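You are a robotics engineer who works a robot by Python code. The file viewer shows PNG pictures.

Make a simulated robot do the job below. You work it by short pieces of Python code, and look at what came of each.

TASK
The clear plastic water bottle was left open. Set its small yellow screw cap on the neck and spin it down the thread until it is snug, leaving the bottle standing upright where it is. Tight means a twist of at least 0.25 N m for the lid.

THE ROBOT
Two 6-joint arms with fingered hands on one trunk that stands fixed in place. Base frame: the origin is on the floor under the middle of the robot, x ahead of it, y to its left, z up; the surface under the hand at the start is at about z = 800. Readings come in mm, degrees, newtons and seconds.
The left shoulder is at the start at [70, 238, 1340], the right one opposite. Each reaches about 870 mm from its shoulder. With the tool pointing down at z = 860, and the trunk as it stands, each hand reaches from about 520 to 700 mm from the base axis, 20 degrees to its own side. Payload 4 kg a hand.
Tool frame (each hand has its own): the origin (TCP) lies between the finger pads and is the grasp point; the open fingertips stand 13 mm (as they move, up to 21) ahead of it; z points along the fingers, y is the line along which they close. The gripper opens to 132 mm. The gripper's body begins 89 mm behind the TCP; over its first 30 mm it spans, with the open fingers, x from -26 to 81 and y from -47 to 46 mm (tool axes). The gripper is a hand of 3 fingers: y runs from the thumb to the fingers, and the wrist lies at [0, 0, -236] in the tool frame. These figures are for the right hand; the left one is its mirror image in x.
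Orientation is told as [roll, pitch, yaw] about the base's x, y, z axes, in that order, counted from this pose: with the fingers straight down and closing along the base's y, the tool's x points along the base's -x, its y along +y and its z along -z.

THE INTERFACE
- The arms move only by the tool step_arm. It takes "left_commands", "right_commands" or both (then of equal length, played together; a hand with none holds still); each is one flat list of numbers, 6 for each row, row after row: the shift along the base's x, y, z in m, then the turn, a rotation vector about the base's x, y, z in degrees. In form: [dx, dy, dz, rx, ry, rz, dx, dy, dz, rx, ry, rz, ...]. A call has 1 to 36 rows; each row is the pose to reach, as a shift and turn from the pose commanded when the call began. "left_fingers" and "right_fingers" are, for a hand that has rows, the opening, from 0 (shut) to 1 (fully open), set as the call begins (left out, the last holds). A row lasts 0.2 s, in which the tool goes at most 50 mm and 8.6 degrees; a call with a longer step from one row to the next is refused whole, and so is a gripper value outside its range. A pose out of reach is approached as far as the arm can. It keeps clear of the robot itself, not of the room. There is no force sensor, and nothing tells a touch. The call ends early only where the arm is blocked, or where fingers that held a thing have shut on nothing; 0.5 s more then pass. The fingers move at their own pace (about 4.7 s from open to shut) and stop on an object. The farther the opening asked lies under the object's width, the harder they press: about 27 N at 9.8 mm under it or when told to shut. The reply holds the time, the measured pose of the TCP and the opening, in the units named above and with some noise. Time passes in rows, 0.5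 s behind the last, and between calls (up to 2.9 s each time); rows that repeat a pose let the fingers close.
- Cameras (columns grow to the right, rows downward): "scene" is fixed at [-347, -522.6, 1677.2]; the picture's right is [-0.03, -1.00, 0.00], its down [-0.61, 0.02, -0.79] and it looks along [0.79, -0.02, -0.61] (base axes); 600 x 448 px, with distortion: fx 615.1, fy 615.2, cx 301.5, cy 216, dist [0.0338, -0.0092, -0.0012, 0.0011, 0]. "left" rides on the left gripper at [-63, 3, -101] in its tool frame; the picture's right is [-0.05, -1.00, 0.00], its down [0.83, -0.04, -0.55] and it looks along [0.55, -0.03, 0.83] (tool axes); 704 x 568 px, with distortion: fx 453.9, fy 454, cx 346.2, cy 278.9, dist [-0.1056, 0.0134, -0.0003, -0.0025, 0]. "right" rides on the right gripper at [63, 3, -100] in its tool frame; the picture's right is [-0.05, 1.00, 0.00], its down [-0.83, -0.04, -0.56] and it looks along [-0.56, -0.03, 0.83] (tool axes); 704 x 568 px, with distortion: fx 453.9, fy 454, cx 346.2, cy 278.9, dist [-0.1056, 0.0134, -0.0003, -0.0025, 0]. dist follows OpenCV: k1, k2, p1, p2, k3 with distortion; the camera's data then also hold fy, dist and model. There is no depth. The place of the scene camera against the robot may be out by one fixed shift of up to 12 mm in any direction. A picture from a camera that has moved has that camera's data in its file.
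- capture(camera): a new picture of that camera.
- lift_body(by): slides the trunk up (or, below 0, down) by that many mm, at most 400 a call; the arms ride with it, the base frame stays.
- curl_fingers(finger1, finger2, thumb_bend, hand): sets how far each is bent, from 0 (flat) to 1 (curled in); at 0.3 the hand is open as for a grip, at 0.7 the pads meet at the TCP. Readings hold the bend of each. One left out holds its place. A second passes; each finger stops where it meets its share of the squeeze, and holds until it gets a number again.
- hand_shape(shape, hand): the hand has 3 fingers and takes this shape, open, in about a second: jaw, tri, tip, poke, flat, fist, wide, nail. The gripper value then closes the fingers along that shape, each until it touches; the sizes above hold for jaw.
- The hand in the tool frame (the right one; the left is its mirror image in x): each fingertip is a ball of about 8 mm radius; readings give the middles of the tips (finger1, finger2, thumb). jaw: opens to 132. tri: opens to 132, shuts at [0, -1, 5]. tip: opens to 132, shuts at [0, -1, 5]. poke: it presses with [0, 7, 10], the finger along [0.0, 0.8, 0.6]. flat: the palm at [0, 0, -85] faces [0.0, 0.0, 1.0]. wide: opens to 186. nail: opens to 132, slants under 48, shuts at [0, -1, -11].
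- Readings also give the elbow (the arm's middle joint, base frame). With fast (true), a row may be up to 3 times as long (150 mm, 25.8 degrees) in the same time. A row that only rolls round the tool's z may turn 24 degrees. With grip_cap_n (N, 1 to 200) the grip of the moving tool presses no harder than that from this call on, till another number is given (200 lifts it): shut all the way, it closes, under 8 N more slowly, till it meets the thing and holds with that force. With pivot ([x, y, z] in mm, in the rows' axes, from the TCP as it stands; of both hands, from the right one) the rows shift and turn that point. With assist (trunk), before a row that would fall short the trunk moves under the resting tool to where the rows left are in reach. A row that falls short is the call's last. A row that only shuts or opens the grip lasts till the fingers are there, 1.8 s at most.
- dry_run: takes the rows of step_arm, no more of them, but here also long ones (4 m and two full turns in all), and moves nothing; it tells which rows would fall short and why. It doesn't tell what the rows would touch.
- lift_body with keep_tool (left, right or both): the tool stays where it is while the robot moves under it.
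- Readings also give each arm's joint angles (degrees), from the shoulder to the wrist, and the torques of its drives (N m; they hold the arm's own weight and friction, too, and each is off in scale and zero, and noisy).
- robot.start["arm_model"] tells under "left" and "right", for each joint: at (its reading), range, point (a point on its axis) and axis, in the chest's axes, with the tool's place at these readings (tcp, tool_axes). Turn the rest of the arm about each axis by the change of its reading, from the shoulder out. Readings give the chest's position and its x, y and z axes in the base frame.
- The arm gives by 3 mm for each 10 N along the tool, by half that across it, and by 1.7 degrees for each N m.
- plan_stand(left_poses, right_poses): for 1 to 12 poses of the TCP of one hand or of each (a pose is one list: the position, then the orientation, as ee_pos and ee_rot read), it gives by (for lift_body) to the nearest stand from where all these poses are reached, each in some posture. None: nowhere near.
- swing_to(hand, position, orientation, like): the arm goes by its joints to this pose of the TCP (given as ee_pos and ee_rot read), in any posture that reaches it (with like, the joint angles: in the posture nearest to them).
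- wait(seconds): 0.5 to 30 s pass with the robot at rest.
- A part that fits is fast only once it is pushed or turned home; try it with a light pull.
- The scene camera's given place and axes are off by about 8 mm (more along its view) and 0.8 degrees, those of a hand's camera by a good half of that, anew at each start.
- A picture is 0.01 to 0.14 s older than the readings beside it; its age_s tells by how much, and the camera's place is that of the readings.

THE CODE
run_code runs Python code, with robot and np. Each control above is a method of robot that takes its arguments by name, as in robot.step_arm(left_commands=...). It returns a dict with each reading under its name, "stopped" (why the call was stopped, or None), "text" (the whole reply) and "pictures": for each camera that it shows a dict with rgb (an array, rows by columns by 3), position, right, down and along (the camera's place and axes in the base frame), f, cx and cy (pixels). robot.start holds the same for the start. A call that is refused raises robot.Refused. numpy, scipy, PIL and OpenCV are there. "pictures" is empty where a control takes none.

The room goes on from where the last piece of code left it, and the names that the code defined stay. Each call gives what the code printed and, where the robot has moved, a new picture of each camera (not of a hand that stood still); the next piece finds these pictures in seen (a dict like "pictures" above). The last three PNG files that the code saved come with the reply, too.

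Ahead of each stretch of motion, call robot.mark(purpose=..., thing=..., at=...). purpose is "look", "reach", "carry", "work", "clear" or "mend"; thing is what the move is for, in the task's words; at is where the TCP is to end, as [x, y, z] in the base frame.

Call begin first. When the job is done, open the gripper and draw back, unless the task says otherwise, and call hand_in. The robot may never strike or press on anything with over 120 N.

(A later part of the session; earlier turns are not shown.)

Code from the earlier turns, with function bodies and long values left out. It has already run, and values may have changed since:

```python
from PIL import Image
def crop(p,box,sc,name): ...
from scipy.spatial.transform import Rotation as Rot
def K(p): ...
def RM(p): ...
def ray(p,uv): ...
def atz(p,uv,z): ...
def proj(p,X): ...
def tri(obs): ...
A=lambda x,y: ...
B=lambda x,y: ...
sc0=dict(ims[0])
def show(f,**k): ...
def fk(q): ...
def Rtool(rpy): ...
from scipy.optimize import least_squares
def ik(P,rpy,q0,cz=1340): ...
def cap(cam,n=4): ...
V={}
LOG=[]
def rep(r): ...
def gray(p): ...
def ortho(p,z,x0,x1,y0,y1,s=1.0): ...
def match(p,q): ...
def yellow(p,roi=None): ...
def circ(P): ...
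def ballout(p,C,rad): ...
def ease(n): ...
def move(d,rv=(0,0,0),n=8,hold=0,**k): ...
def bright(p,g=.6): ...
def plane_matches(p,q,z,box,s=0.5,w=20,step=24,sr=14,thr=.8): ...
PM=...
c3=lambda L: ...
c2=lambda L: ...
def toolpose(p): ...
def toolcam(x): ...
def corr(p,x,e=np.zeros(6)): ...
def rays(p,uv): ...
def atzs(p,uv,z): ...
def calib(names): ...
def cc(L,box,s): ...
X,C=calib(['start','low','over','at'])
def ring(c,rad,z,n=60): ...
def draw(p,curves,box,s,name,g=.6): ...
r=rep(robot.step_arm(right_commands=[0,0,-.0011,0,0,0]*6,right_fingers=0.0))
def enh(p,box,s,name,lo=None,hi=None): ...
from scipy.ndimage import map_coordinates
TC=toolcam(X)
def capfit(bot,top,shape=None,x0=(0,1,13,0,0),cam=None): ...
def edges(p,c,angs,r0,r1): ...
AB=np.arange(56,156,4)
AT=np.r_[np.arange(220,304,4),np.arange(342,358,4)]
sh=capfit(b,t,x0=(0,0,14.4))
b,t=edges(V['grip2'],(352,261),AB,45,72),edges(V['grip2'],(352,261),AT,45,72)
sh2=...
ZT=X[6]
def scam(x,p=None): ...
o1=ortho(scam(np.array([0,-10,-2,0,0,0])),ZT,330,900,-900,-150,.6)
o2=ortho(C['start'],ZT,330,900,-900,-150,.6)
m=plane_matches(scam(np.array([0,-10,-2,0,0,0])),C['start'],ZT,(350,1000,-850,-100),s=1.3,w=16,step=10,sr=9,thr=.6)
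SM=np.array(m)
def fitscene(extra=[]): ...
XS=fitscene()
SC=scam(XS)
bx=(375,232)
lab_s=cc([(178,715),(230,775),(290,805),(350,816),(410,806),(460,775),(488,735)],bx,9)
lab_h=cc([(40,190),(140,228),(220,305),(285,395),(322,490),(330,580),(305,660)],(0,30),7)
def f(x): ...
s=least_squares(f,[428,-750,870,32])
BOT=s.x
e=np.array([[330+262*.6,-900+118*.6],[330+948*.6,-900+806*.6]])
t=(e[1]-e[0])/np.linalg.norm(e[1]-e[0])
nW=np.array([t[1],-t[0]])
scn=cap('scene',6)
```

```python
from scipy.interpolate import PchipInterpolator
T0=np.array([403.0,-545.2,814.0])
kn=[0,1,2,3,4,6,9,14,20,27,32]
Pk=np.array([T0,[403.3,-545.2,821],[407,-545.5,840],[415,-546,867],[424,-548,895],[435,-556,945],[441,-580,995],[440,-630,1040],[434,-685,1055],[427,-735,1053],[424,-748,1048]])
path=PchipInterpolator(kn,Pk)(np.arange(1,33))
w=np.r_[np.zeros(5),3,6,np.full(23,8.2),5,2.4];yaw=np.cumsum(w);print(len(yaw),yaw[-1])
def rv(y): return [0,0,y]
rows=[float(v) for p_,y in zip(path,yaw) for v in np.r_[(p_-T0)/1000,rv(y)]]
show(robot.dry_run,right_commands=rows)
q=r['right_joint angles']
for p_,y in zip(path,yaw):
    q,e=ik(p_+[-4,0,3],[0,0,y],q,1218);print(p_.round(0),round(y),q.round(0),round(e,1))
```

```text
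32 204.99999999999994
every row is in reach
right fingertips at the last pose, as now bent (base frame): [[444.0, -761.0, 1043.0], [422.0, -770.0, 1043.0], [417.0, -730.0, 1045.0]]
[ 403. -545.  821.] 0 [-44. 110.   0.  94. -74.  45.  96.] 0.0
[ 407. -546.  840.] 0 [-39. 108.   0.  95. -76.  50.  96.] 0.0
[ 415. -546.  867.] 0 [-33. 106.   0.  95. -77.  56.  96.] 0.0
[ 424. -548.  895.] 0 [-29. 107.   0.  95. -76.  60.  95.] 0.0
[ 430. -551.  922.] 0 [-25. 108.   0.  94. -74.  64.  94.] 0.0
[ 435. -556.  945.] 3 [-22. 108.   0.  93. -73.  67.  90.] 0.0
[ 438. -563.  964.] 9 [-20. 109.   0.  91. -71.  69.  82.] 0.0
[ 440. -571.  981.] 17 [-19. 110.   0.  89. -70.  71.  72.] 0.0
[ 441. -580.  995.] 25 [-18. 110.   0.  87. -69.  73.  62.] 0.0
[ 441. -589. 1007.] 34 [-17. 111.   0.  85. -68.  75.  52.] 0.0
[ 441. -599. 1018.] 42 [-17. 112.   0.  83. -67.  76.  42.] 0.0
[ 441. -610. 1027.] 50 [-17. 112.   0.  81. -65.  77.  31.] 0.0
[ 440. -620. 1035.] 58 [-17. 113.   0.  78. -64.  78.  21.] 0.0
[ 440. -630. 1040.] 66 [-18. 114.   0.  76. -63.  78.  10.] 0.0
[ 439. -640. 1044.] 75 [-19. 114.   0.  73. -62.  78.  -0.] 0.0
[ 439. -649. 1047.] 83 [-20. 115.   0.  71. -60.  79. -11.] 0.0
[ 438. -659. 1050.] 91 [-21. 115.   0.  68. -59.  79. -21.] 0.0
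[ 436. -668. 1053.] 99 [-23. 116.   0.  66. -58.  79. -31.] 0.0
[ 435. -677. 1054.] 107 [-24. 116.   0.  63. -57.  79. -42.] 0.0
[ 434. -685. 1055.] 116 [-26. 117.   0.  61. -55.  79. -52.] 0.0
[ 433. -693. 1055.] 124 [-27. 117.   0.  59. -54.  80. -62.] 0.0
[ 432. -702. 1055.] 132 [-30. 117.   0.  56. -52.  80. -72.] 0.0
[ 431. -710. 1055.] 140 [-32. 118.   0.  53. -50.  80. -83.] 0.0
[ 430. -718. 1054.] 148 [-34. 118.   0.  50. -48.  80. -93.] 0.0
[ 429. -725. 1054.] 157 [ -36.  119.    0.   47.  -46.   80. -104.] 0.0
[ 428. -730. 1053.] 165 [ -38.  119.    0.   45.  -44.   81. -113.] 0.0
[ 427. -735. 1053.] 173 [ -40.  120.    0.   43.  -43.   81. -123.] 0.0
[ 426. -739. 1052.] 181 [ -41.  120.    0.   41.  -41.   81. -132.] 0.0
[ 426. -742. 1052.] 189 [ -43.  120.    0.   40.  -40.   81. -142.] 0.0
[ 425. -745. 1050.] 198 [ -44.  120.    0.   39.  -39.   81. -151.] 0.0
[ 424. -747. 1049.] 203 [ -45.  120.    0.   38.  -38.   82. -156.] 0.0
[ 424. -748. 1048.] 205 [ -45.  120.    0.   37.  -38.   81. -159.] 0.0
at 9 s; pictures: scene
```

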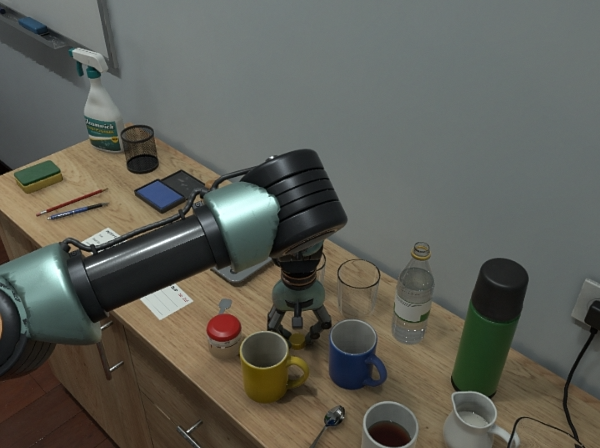

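```python
Pk[-4:,2]=[1042,1062,1064,1062]
path=PchipInterpolator(kn,Pk)(np.arange(1,33))
rows=[float(v) for p_,y in zip(path,yaw) for v in np.r_[(p_-T0)/1000,rv(y)]]
d=robot.dry_run(right_commands=rows);print(d['text'])
if 'every row' in d['text']:
    robot.mark(purpose='carry',thing='yellow screw cap',at=[424,-748,1020])
    r=rep(robot.step_arm(right_commands=rows))
    V['hov']=cap('right',8);V['hov']['r']=LOG[-1];print(toolpose(V['hov']))
    scn=cap('scene',8);enh(scn,(370,160,490,290),8,'a.png')
```

```text
every row is in reach
right fingertips at the last pose, as now bent (base frame): [[444.0, -761.0, 1057.0], [422.0, -770.0, 1057.0], [417.0, -730.0, 1059.0]]
stopped None t 16.0
  ee_pos [424.9, -748.8, 1062.3]
  ee_rot [-0.3, -0.2, -154.9]
  opening 25.3
  bend [0.63, 0.64, 0.63]
  fingertips [[12.3, 20.5, 5.8], [-12.1, 18.5, 3.9], [0.5, -18.8, 2.4]]
  joint angles [-47.7, 121.8, 0.0, 33.1, -35.1, 84.0, -160.7]
  joint torques [8.26, 13.43, -0.01, -7.17, 0.1, 0.07, 0.08]
  chest [2.5, -0.3, 1218.5]
(array([ 426.1247895 , -749.63557788, 1063.03397826]), array([[ 0.90744245,  0.42015461, -0.00427764],
       [ 0.42017247, -0.90743093,  0.00492021],
       [-0.00181442, -0.00626216, -0.99997875]]))
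at 16 s; pictures: scene, right, a.png
```

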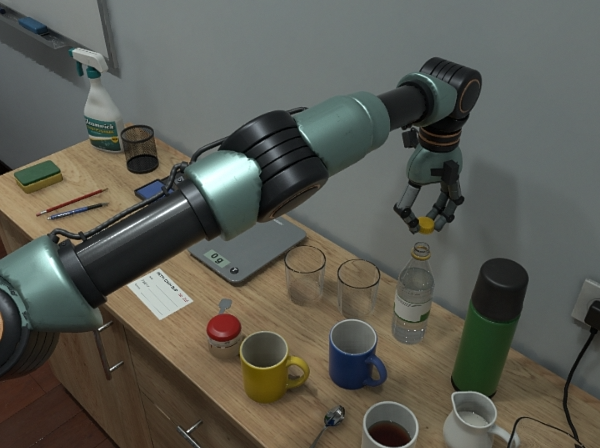

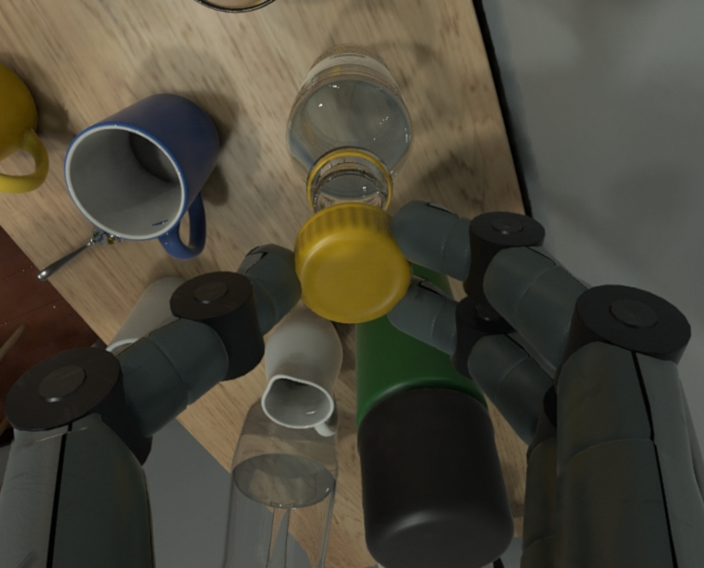

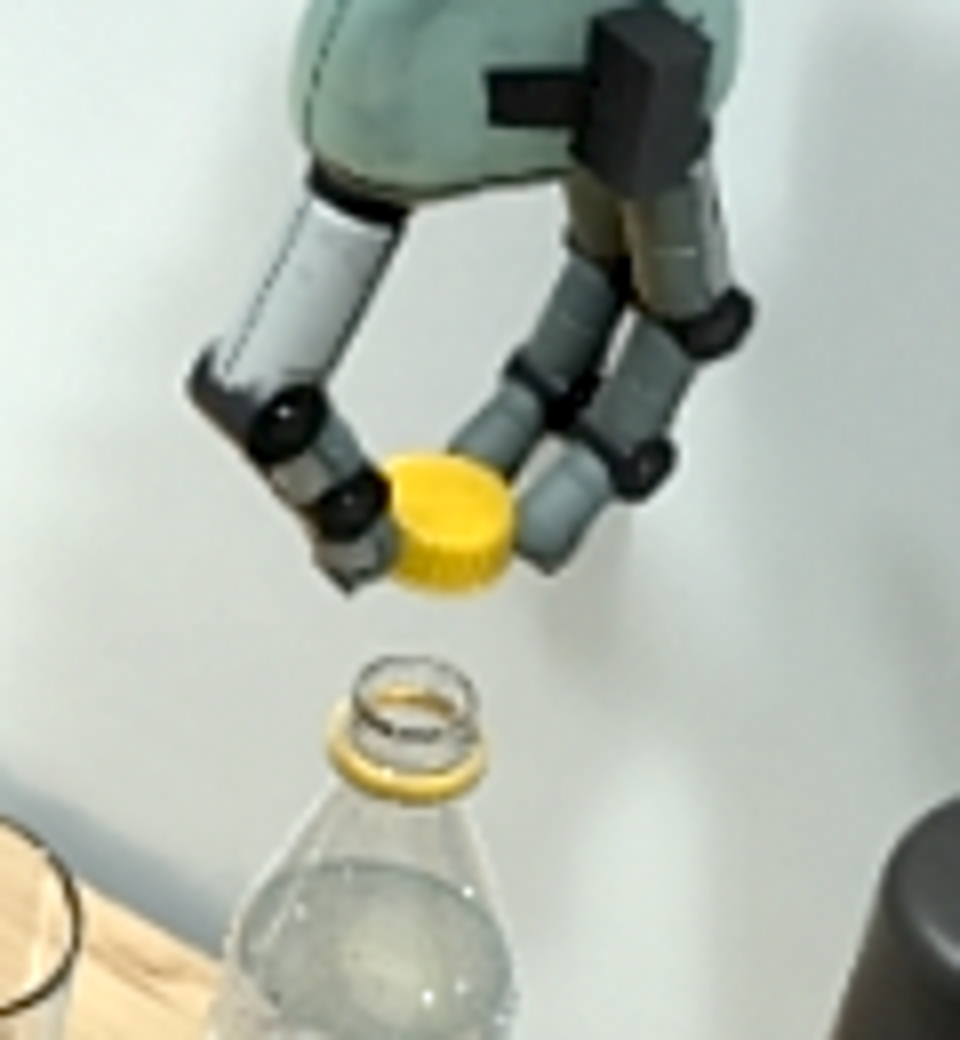

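```python
Ch=corr(V['hov'],X)
PM[('start','hov')]=plane_matches(C['start'],Ch,ZT,(340,540,-860,-480),s=.6,w=16,step=10,sr=12,thr=.7);PM[('low','hov')]=plane_matches(C['low'],Ch,ZT,(340,540,-760,-480),s=.6,w=16,step=10,sr=12,thr=.7)
print({k:len(v) for k,v in PM.items()})
X,C=calib(['start','low','over','at','hov']);TC=toolcam(X);ZT=X[6]
XS=fitscene();SC=scam(XS)
enh(V['hov'],(280,135,424,335),6,'a.png')
Th,Rh=toolpose(V['hov'])
cur=[proj(SC,[Th+Rh@np.array([x,y,z]) for x,y,z in [(xx,-10,-90),(xx,10,-90),(xx,10,-130),(xx,-10,-130),(xx,-10,-90)]]) for xx in(-60,-80,-100,81)]
draw(scn,cur,(390,50,500,210),7,'b.png')
enh(scn,(400,208,450,268),18,'c.png')
```

```text
{('start', 'low'): 188, ('low', 'over'): 32, ('start', 'over'): 26, ('over', 'at'): 29, ('start', 'hov'): 148, ('low', 'hov'): 109}
x [  2.77   0.94   3.74   0.11   0.06   0.16 801.25   8.1 ] sd [0.47 0.42 0.81 0.1  0.12 0.15 0.91 0.3 ] rms 1.32
[[-0.77  0.29 -0.   -0.    0.    0.05]
 [ 0.06  0.13 -0.69  0.1  -0.02  0.02]
 [-0.   -0.31  0.03 -0.02  0.04 -0.05]
 [ 1.01 -0.45  0.19  0.   -0.01 -0.02]
 [-0.07  0.16  0.09  0.03  0.03 -0.01]]
[ 1.29  2.73  1.77  0.21 -0.6   0.22] 0.19323628448145058
at 16 s; pictures: a.png, b.png, c.png
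```

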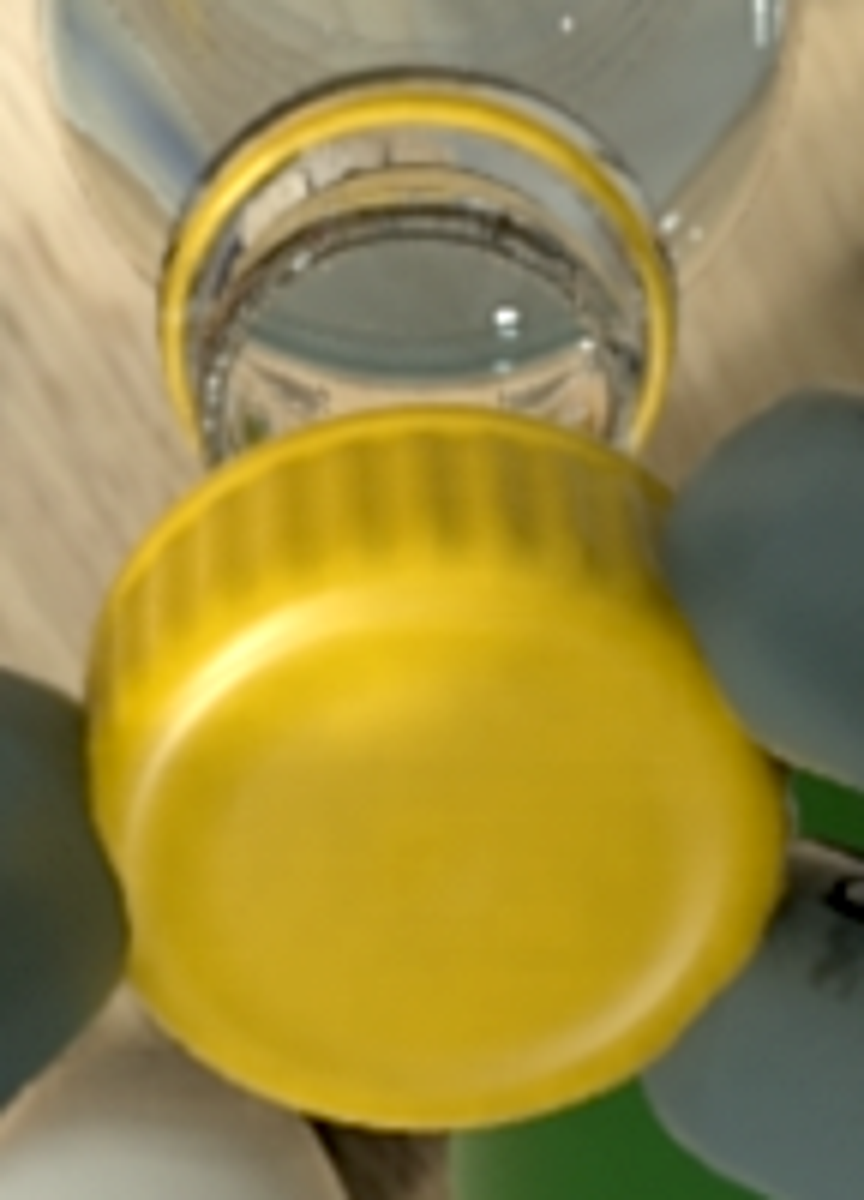

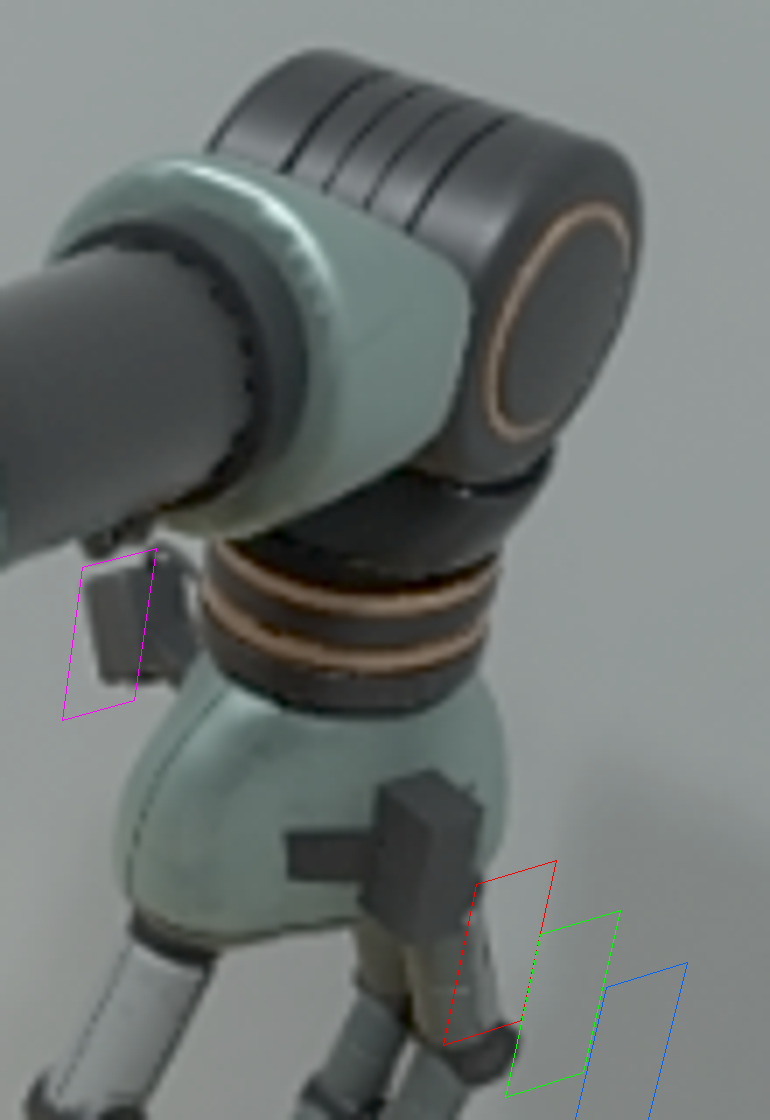

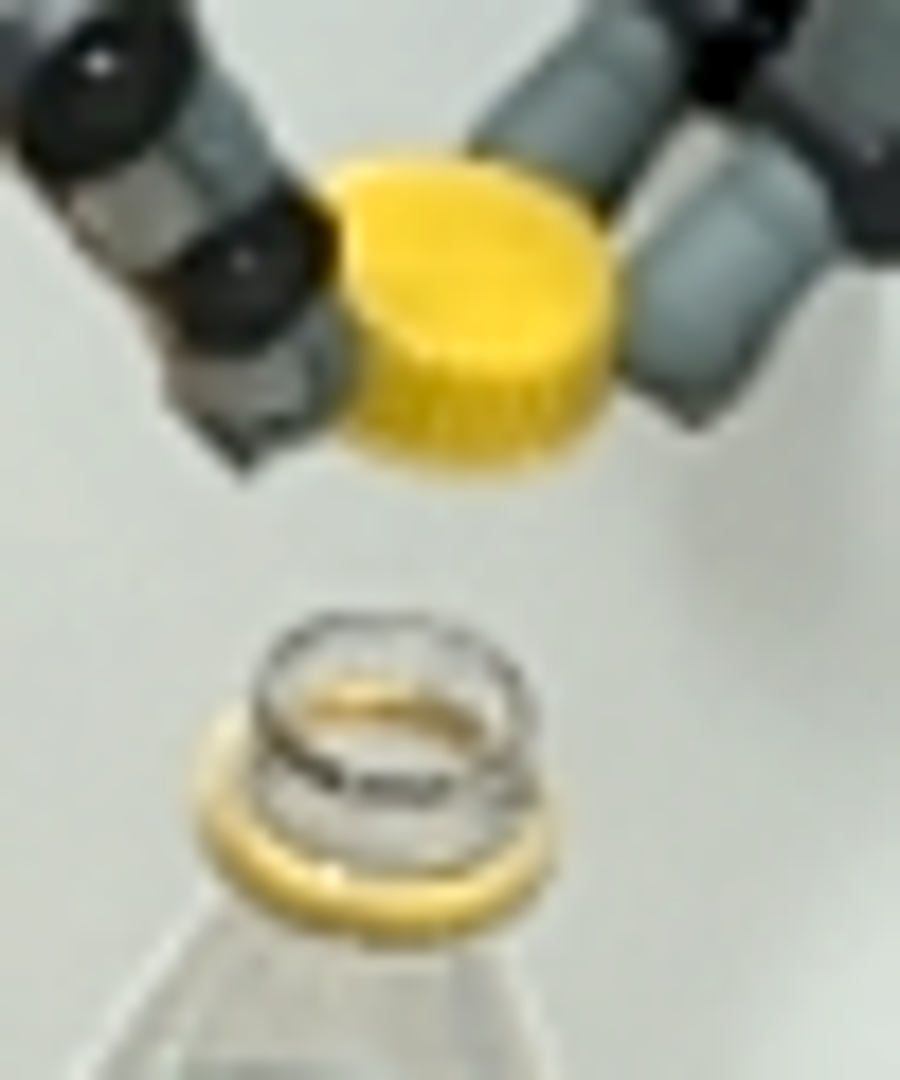

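```python
bx=(280,135)
sh2=capfit(cc([(480,66),(380,78),(280,122),(190,195),(120,295),(580,78),(680,120),(760,182),(830,280)],(280,190),7),cc([(76,540),(110,690),(180,785),(280,858),(380,893),(490,904),(600,888),(720,835),(820,740),(875,620),(888,540)],(280,190),7),x0=(0,0,14.3))
cp=capfit(cc([(432,405),(340,418),(260,447),(190,495),(120,570),(520,415),(600,445),(665,487)],bx,6),cc([(135,985),(200,1055),(300,1112),(420,1133),(540,1117),(630,1082),(770,915),(793,830)],bx,6),sh2[2:4])
Ch=corr(V['hov'],X)
capw=Th+Rh@cp[:3];print('cap bottom world',capw.round(1))
captop=capw+[0,0,13.5]
uv=cc([(465,258)],(400,208),18)[0];print(proj(SC,captop),uv)
XS=fitscene([(captop,uv)]*4);SC=scam(XS);print(proj(SC,captop))
mh=cc([(420,203),(330,222),(255,275),(208,350),(195,420),(510,222),(585,275),(630,350),(636,410)],bx,6)
ms=cc([(252,700),(538,718),(390,608),(395,803),(295,635),(495,645),(300,775),(495,783)],(400,208),18)
rh=cc([(415,87),(320,108),(240,160),(185,235),(162,330),(510,103),(590,155),(648,235),(672,330),(660,410),(175,415)],bx,6)
rs_=cc([(193,790),(560,835),(385,940),(370,675),(250,890),(500,908)],(400,208),18)
for n,a,b in(('mouth',mh,ms),('ring',rh,rs_)):
    def f(x): return np.r_[np.linalg.norm(atzs(Ch,a,x[2])[:,:2]-x[:2],axis=1)-x[3],.5*(np.linalg.norm(atzs(SC,b,x[2])[:,:2]-x[:2],axis=1)-x[3])]
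    s=least_squares(f,[424,-748,1010,14]);print(n,s.x.round(2),s.fun.round(1))
    if n=='mouth': MO=s.x
    else: RG=s.x
draw(scn,[proj(SC,ring(MO,MO[3],MO[2])),proj(SC,ring(RG,RG[3],RG[2])),proj(SC,ring(capw,15,capw[2])),proj(SC,ring(capw,15,capw[2]+13))],(400,208,450,268),18,'a.png')
draw(V['hov'],[proj(Ch,ring(MO,MO[3],MO[2])),proj(Ch,ring(RG,RG[3],RG[2])),proj(Ch,ring(RG,32.5,935)),proj(Ch,ring(RG,32,810)),proj(Ch,ring(capw,15,capw[2])),proj(Ch,ring(capw,15,capw[2]+13))],(270,30,530,335),4,'b.png')
print('back edge',[((atz(Ch,u,ZT)[:2]-MO[:2])@nW).round(1) for u in[(473,0),(524,205)]],'gap far side',[((atz(Ch,u,ZT)[:2]-MO[:2])@nW).round(1) for u in[(483,0),(532,205)]])
```

```text
[ 1.71  0.98 14.9  12.99] sd [0.11 0.04 0.08 0.26] rms 0.113
[ 1.88  1.47 11.9   1.55  4.1 ] sd [0.28 0.18 0.29 1.98 1.6 ] rms 0.175
cap bottom world [ 428.4 -750.1 1051.1]
[[425.67029341 221.07996592]] [425.36111111 221.86111111]
[ 1.22  4.85  6.44  0.35 -0.71  0.24] 0.21375058086260168
[[425.37943186 221.80969601]]
mouth [ 425.68 -750.82 1013.5    13.01] [ 0.  -0.2 -0.4 -0.3 -0.1  0.   0.   0.  -0.1  0.5 -0.4  0.6  0.4  0.2
  0.2  0.8 -0.3]
ring [ 425.11 -750.97 1001.2    16.19] [ 0.1 -0.2 -0.4 -0.5 -0.4  0.1 -0.1 -0.3 -0.2 -0.  -0.2  1.  -0.3  1.
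  1.7  1.1 -0.3]
back edge [np.float64(103.0), np.float64(102.8)] gap far side [np.float64(109.6), np.float64(109.5)]
at 16 s; pictures: a.png, b.png
```

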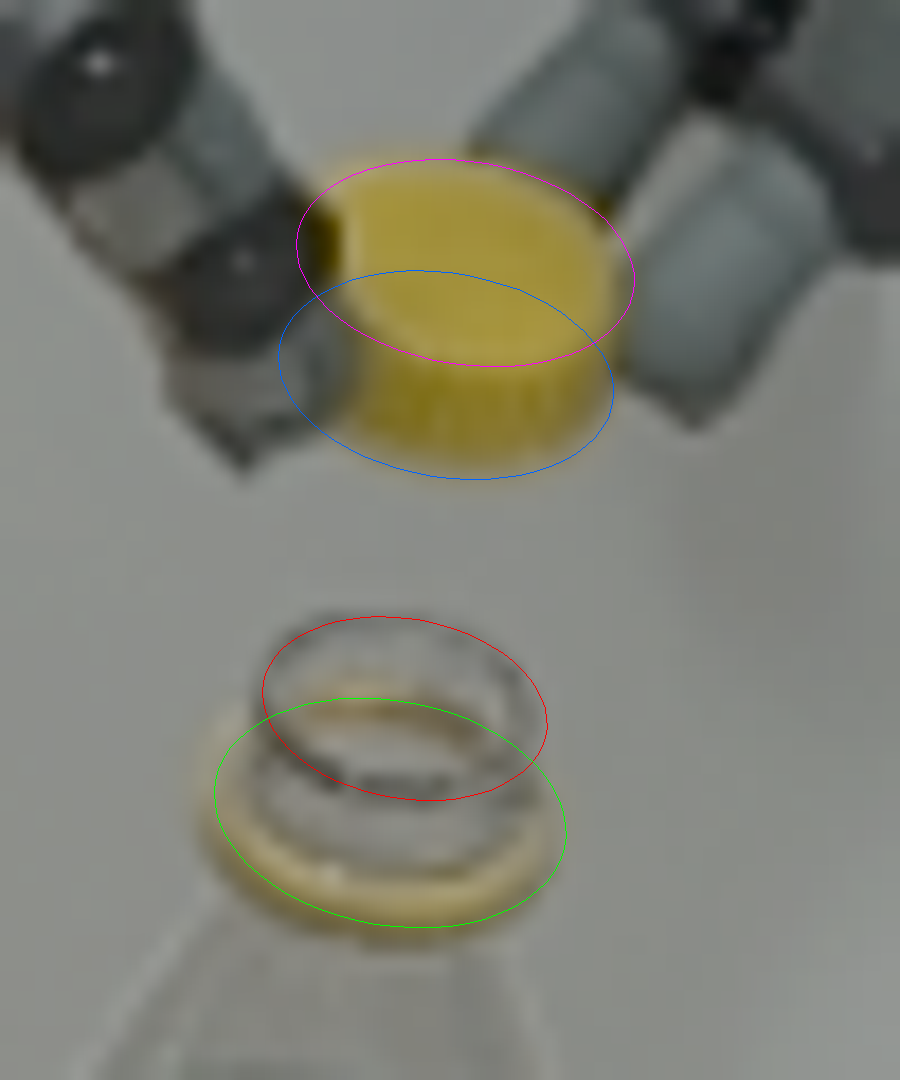

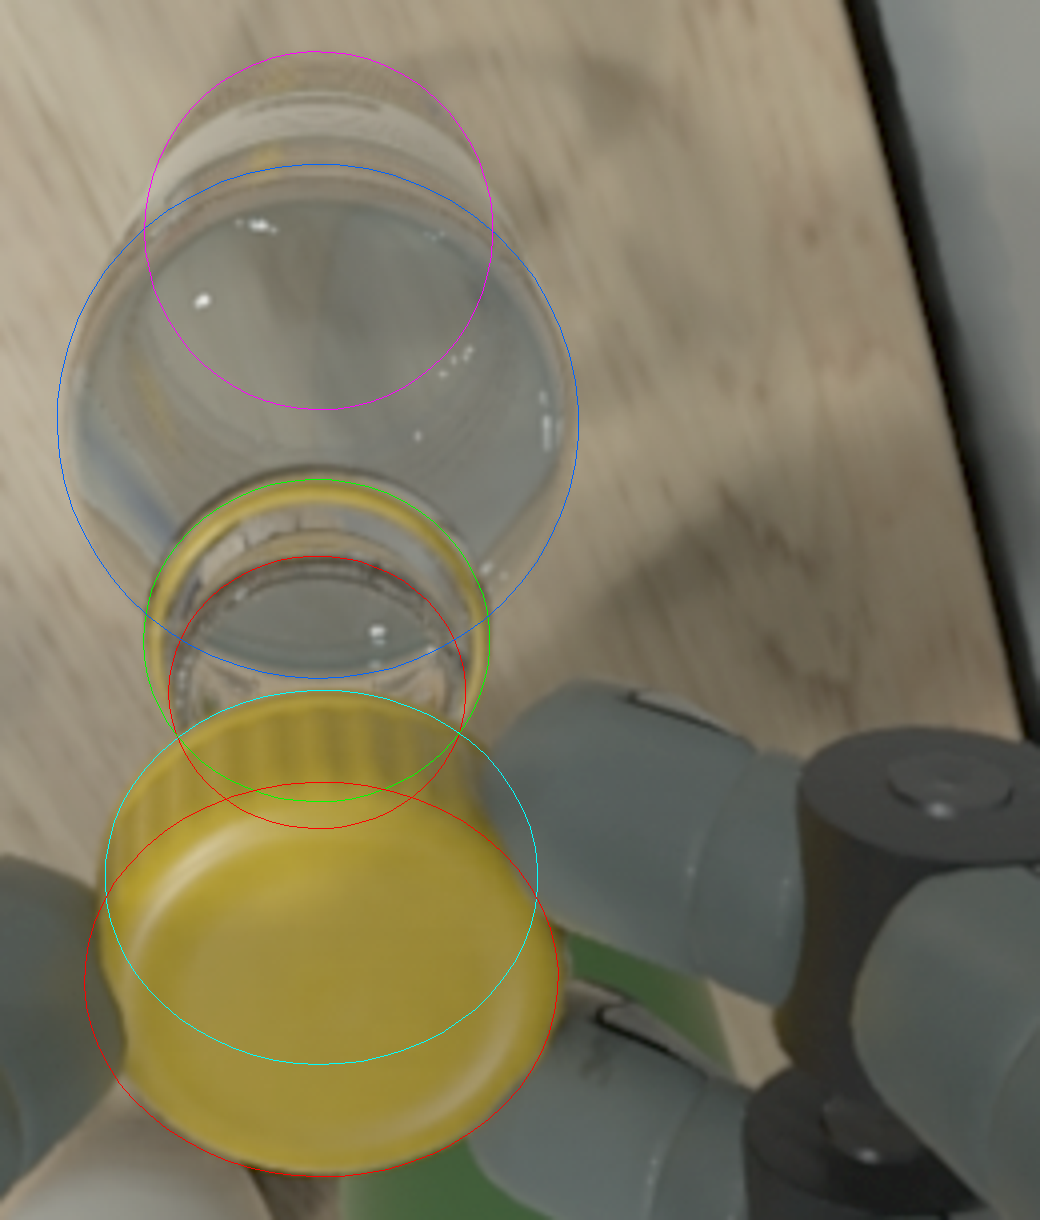

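```python
robot.mark(purpose='carry',thing='yellow screw cap',at=[423,-750,1018])
r=move([-2.8,-0.4,-34.3],(-0.25,-0.22,0),n=6)
V['h2']=cap('right',8);V['h2']['r']=LOG[-1];T2,R2=toolpose(V['h2']);print(T2,R2[:,2])
scn=cap('scene',8);Ch=corr(V['h2'],X);capw=T2+R2@cp[:3];print(capw)
draw(scn,[proj(SC,ring(MO,MO[3],MO[2])),proj(SC,ring(RG,RG[3],RG[2])),proj(SC,ring(capw,15,capw[2])),proj(SC,ring(capw,15,capw[2]+13))],(400,218,450,268),18,'a.png')
draw(V['h2'],[proj(Ch,ring(MO,MO[3],MO[2])),proj(Ch,ring(RG,RG[3],RG[2])),proj(Ch,ring(RG,32.5,935)),proj(Ch,ring(RG,32,810)),proj(Ch,ring(capw,15,capw[2]))],(270,30,450,335),4,'b.png')
enh(V['h2'],(280,135,424,335),6,'c.png')
```

```text
stopped None t 17.7
  ee_pos [422.3, -748.1, 1027.0]
  ee_rot [0.2, 0.0, -155.0]
  opening 25.3
  bend [0.63, 0.64, 0.63]
  fingertips [[12.3, 20.5, 5.8], [-12.1, 18.5, 3.9], [0.5, -18.8, 2.4]]
  joint angles [-46.7, 119.3, 0.0, 39.2, -37.7, 78.2, -158.5]
  joint torques [7.81, 13.81, -0.43, -7.22, 0.08, -0.03, 0.14]
  chest [2.2, -0.4, 1218.5]
[ 422.22664628 -748.79973329 1026.67478402] [ 0.0013316  -0.00219638 -0.9999967 ]
[ 424.5601469  -749.37397239 1014.78277716]
at 18 s; pictures: scene, right, a.png, b.png, c.png
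```

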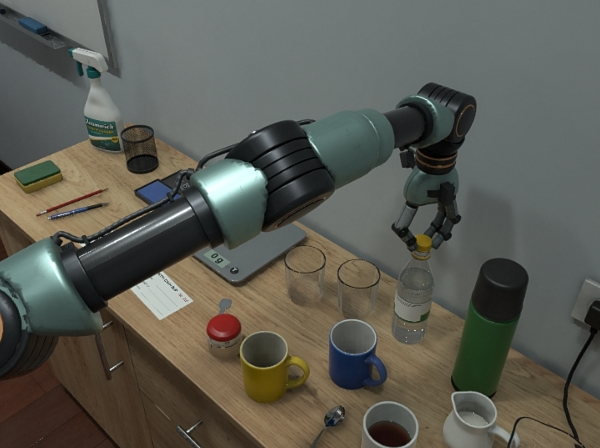

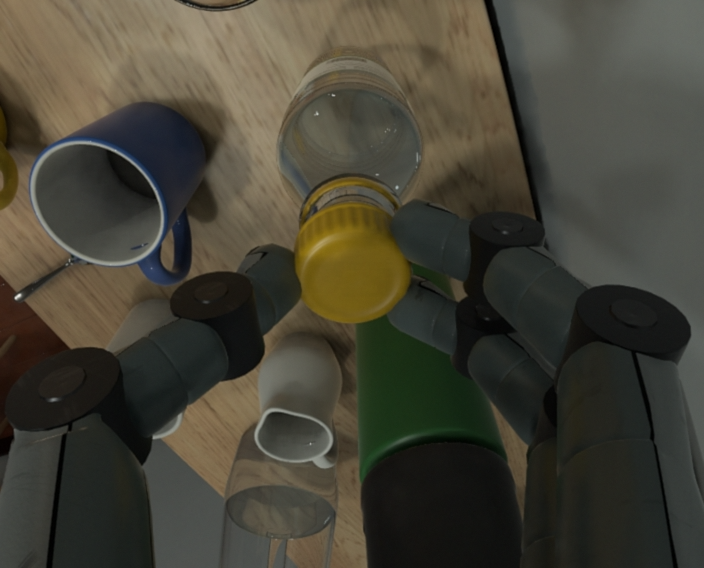

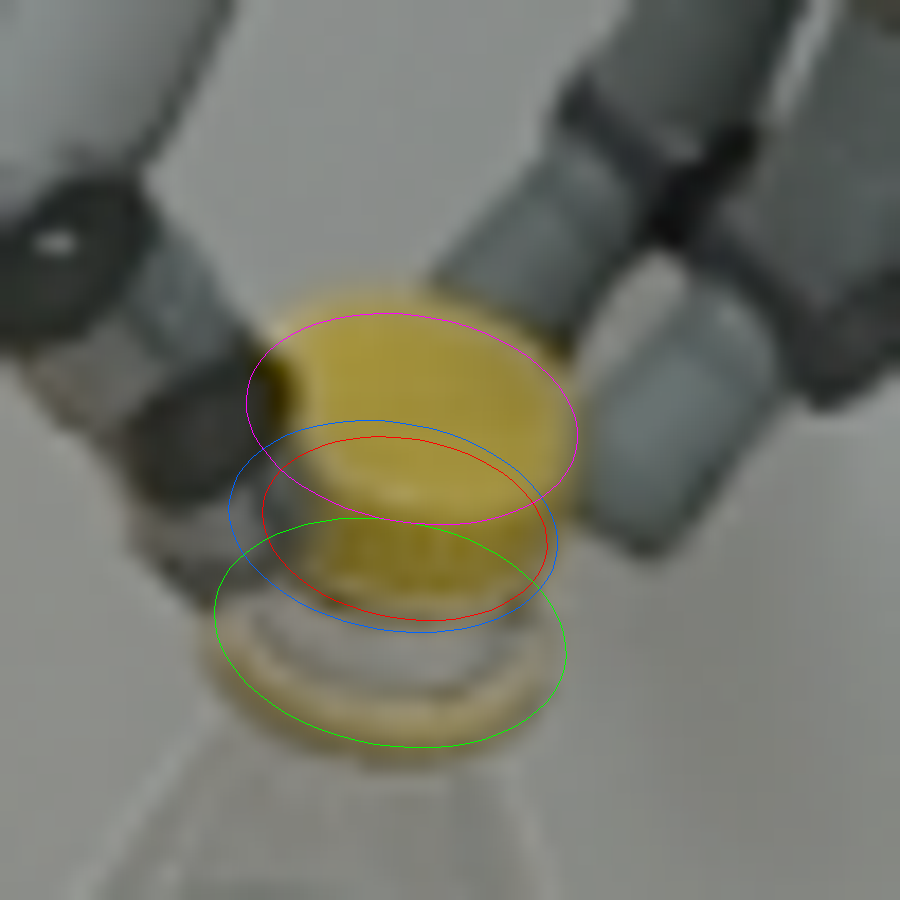

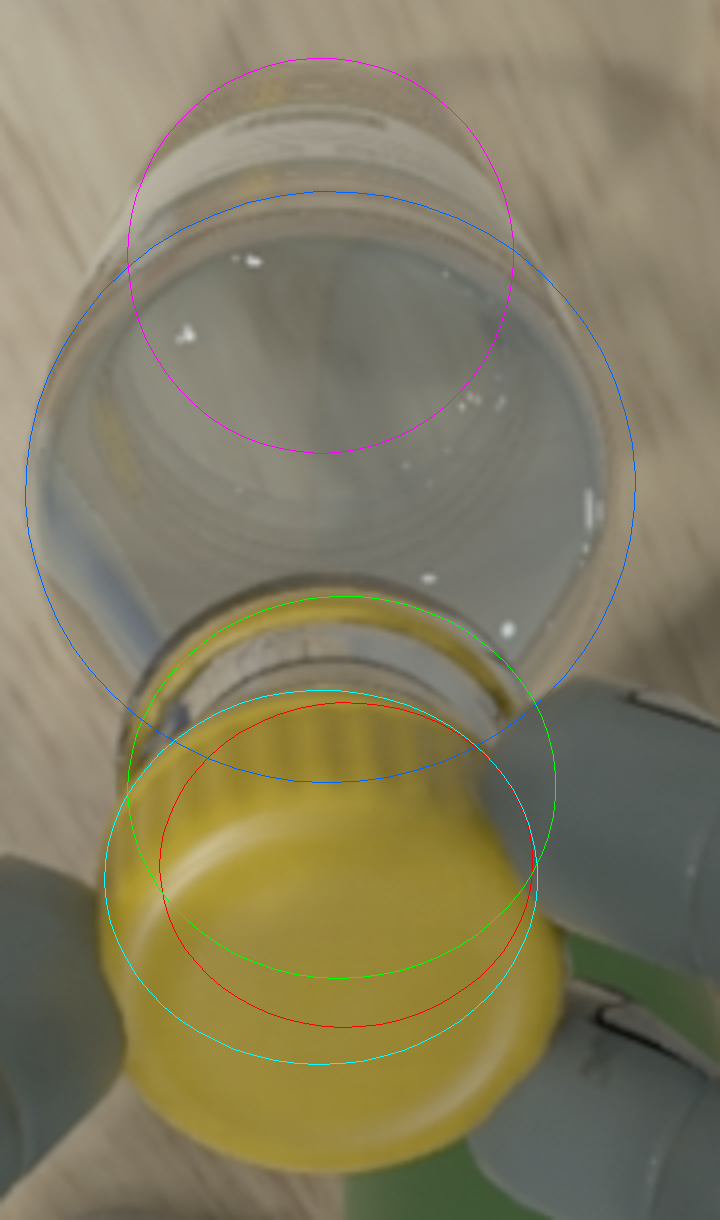

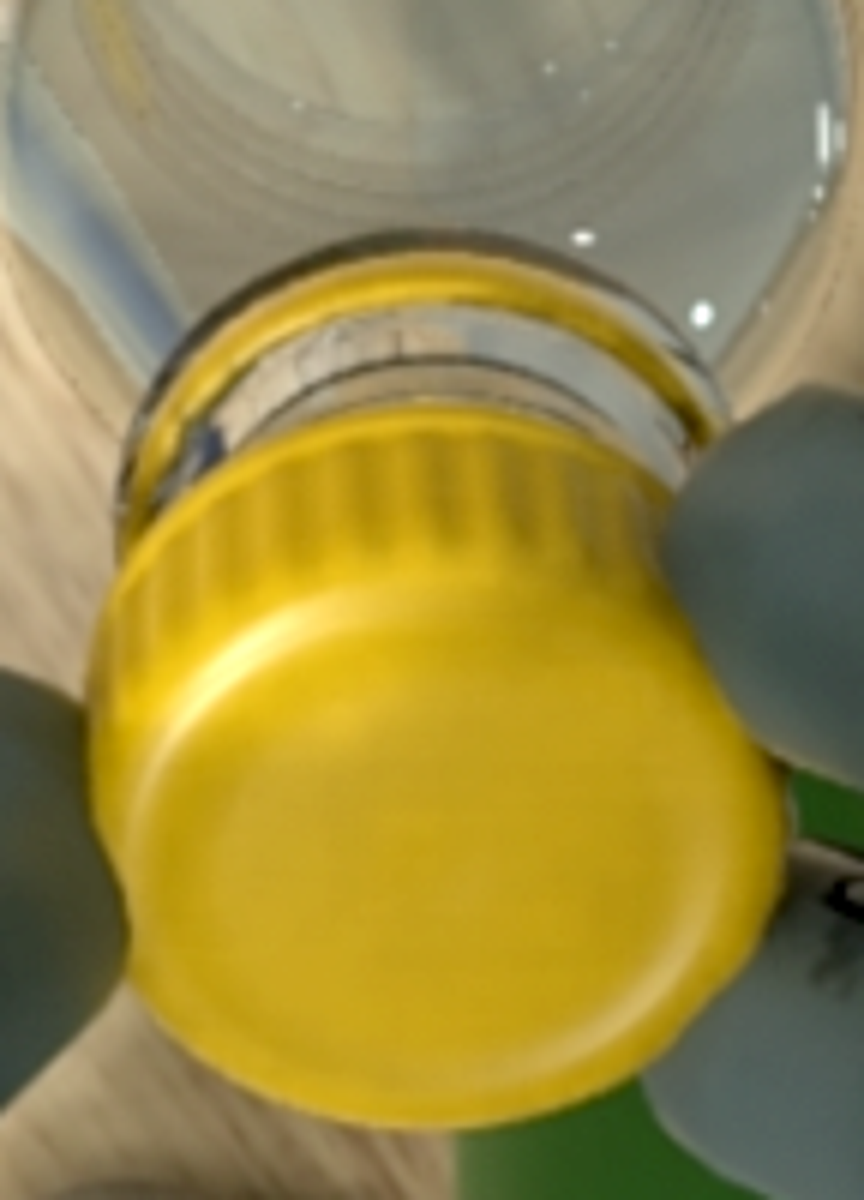

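```python
rh2=cc([(435,253),(330,270),(235,325),(165,400),(130,480),(540,270),(630,320),(695,390),(718,430)],(280,135),6)
uv=cc([(418,398)],(400,218),18)[0]
def f(x):
    c=corr(V['h2'],X,np.r_[x,0,0,0])
    return np.r_[np.linalg.norm(atzs(c,rh2,RG[2])[:,:2]-RG[:2],axis=1)-16.0,1.5*(proj(SC,capw+x+[0,0,13.5])[0]-uv)]
s=least_squares(f,np.zeros(3));print(s.x.round(2),s.fun.round(2),'cap',(capw+s.x).round(1),'neck',MO.round(1),RG.round(1))
def Jac(q):
    p0,R0_,_=fk(q);J=np.zeros((6,7))
    for i in range(7):
        q2=np.array(q,float);q2[i]+=.01;p,R,_=fk(q2);J[:3,i]=(p-p0)/1000/np.radians(.01);J[3:,i]=Rot.from_matrix(R@R0_.T).as_rotvec()/np.radians(.01)
    return J
print(Jac(r['right_joint angles']).round(3))
```

```text
[ 0.44 -0.8   1.58] [ 0.25  0.21 -0.09 -0.12 -0.12  0.18 -0.08 -0.27 -0.3   0.32 -0.09] cap [ 425.  -750.2 1016.4] neck [ 425.7 -750.8 1013.5   13. ] [ 425.1 -751.  1001.2   16.2]
[[ 0.19   0.371  0.     0.003  0.16  -0.171  0.   ]
 [ 0.     0.124  0.     0.304  0.168  0.163 -0.   ]
 [ 0.35   0.351  0.    -0.252  0.    -0.001  0.   ]
 [ 0.    -0.687  0.     0.634  0.71   0.69   0.004]
 [-1.     0.     0.     0.49  -0.676  0.724 -0.004]
 [ 0.     0.726 -0.     0.599 -0.198 -0.    -1.   ]]
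at 18 s; pictures: none, as the robot has not moved
```

```python
TAU0=np.array([8.0,13.6,-.2,-7.2,.09,.02,.12])
def wrench(r):
    J=Jac(r['right_joint angles']);idx=[0,1,3,4,5,6];d=(np.array(r['right_joint torques'])-TAU0)
    F=-np.linalg.lstsq(J[:3,[0,1,3,4,5]].T*np.array([1,1,1.5,3,3])[:,None],d[[0,1,3,4,5]]*np.array([1,1,1.5,3,3]),rcond=None)[0]
    print('  F on hand',F.round(1),'tau7',round(d[6],3))
def look(n):
    V[n]=cap('right',6);V[n]['r']=LOG[-1];T,R=toolpose(V[n]);print('  cam-based tcp',T.round(1),R[:,2].round(4),'yaw',round(np.degrees(np.arctan2(-R[0,1],R[1,1])),2));wrench(LOG[-1])
    V['s_'+n]=cap('scene',8);enh(V['s_'+n],(380,205,460,352),7,'a.png');enh(V[n],(250,130,470,345),5,'b.png')
r=move([0.3,-0.4,-12],(0.05,0.03,0),n=6)
look('set')
```

```text
stopped None t 19.3
  ee_pos [423.2, -748.6, 1018.3]
  ee_rot [0.6, 0.0, -155.2]
  opening 24.5
  bend [0.64, 0.64, 0.63]
  fingertips [[12.9, 18.9, 3.8], [-12.5, 18.4, 3.9], [0.5, -18.8, 2.4]]
  joint angles [-47.9, 119.2, 0.0, 39.4, -37.0, 76.9, -158.6]
  joint torques [6.37, 10.64, -0.12, -5.41, 0.26, 0.17, 0.04]
  chest [1.4, 0.0, 1217.9]
  cam-based tcp [ 422.7 -748.5 1018.5] [ 0.0058 -0.0065 -1.    ] yaw -155.15
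  F on hand [ 0.2 -0.7  6.4] tau7 -0.08
at 19 s; pictures: scene, right, a.png, b.png
```

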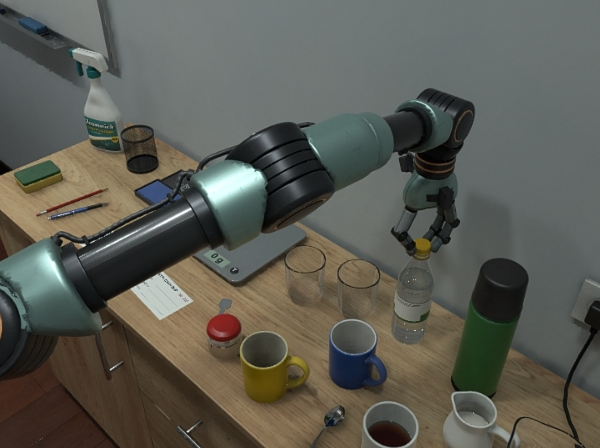

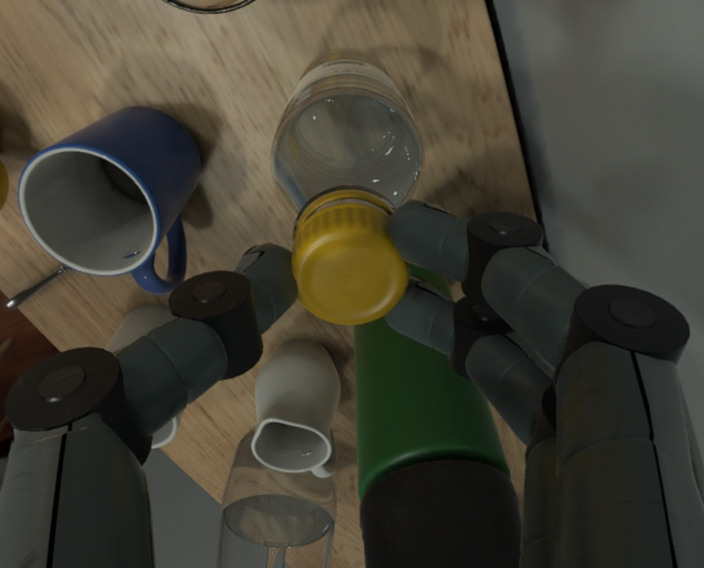

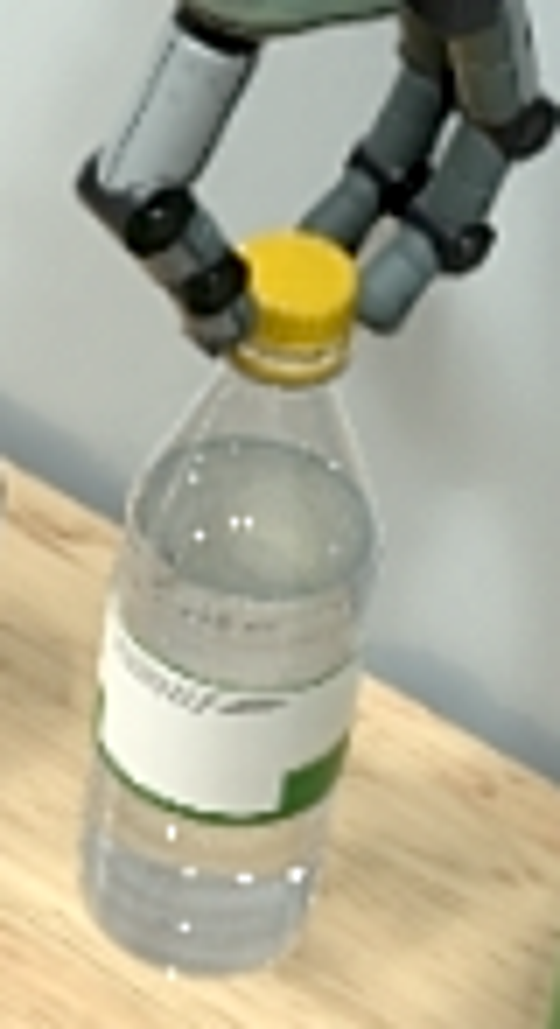

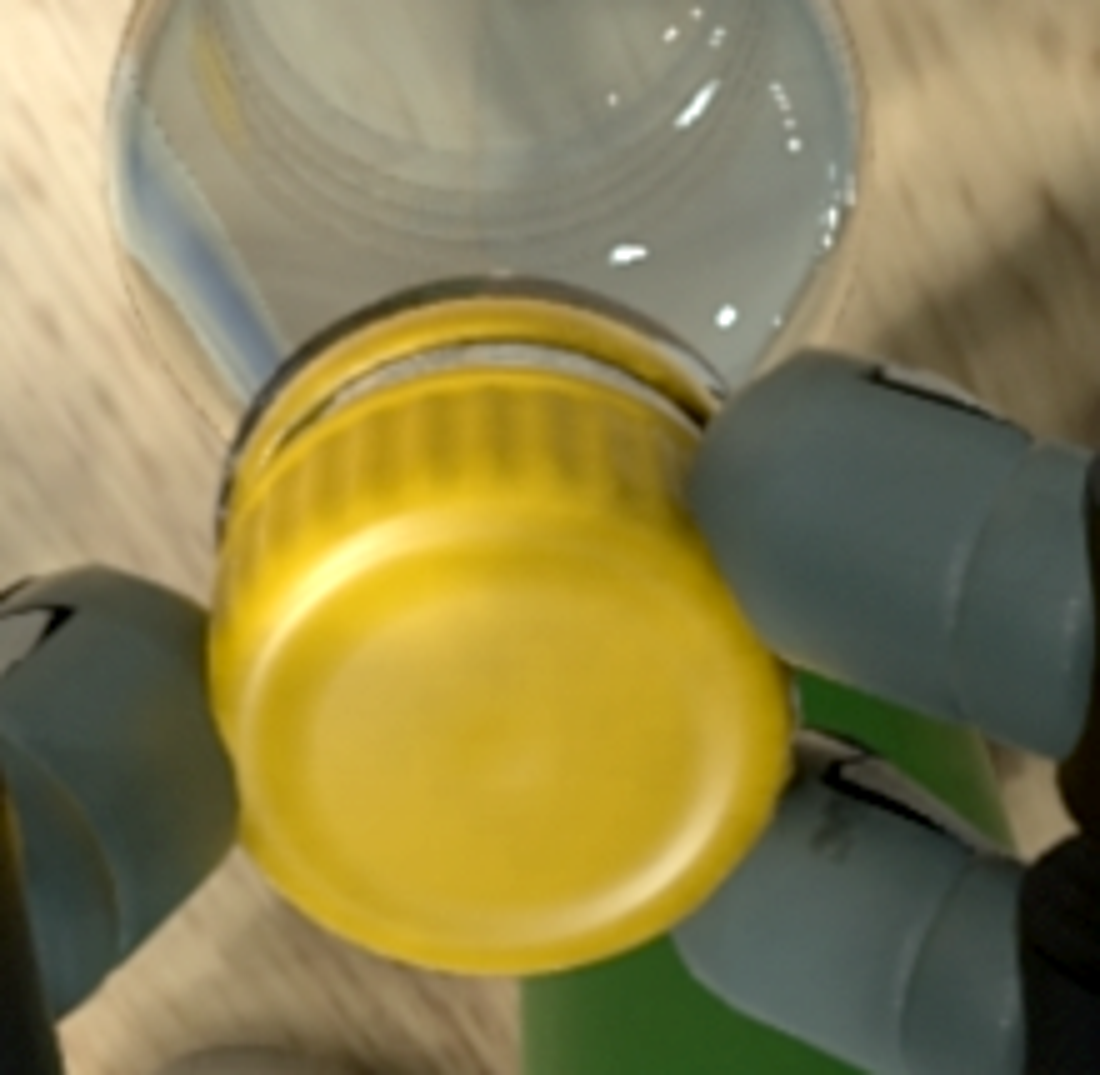

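```python
bx=(250,130)
cp1=capfit(cc([(500,366),(420,376),(340,408),(280,452),(235,515),(580,376),(650,405),(695,437)],bx,5),cc([(250,860),(310,920),(400,962),(500,976),(600,962),(670,932),(780,790),(793,720)],bx,5),sh2[2:4])
YAW=205.0
def turn(deg,dz,step=8.4,piv=(1.4,0.9),dzrows=None,dry=False,**k):
    global YAW
    n=int(np.ceil(abs(deg)/step))+1
    w=np.r_[.5,np.ones(n-2),.5] if n>2 else np.ones(n)
    sft=np.cumsum(w)/w.sum()
    zz=sft if dzrows is None else np.r_[ease(dzrows),np.ones(n)][:n]
    rows=[float(v) for a,b in zip(sft,zz) for v in (0,0,dz*b/1000,0,0,deg*a)]
    pv=[float(v) for v in Rtool([0,0,YAW])@np.r_[piv,0]]
    if dry: return show(robot.dry_run,right_commands=rows)
    r=rep(robot.step_arm(right_commands=rows,pivot=pv,**k));YAW+=deg;return r
d=turn(-210,-2.0,dry=True)
if 'every row' in d['text']:
    robot.mark(purpose='work',thing='yellow screw cap',at=[426,-751,1015])
    r=turn(-210,-2.0);look('t1')
```

```text
[ 2.5   1.19 10.61 -0.45 -0.25] sd [0.31 0.14 0.33 1.71 1.16] rms 0.148
every row is in reach
right fingertips at the last pose, as now bent (base frame): [[412.0, -729.0, 1010.0], [436.0, -732.0, 1010.0], [421.0, -767.0, 1011.0]]
stopped None t 24.9
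  ee_pos [426.2, -749.8, 1015.1]
  ee_rot [0.4, 0.0, -5.0]
  opening 24.6
  bend [0.64, 0.65, 0.63]
  fingertips [[12.9, 18.9, 3.8], [-12.5, 18.4, 3.9], [0.5, -18.1, 4.2]]
  joint angles [-51.7, 120.2, 0.0, 36.0, -32.8, 77.9, 49.3]
  joint torques [7.41, 10.16, -0.11, -5.35, 0.01, -0.27, 0.22]
  chest [1.4, 0.4, 1217.8]
  cam-based tcp [ 427.2 -749.7 1016.2] [ 0.0027  0.0034 -1.    ] yaw -5.04
  F on hand [-0.3  1.   6.8] tau7 0.1
at 25 s; pictures: scene, right, a.png, b.png
```

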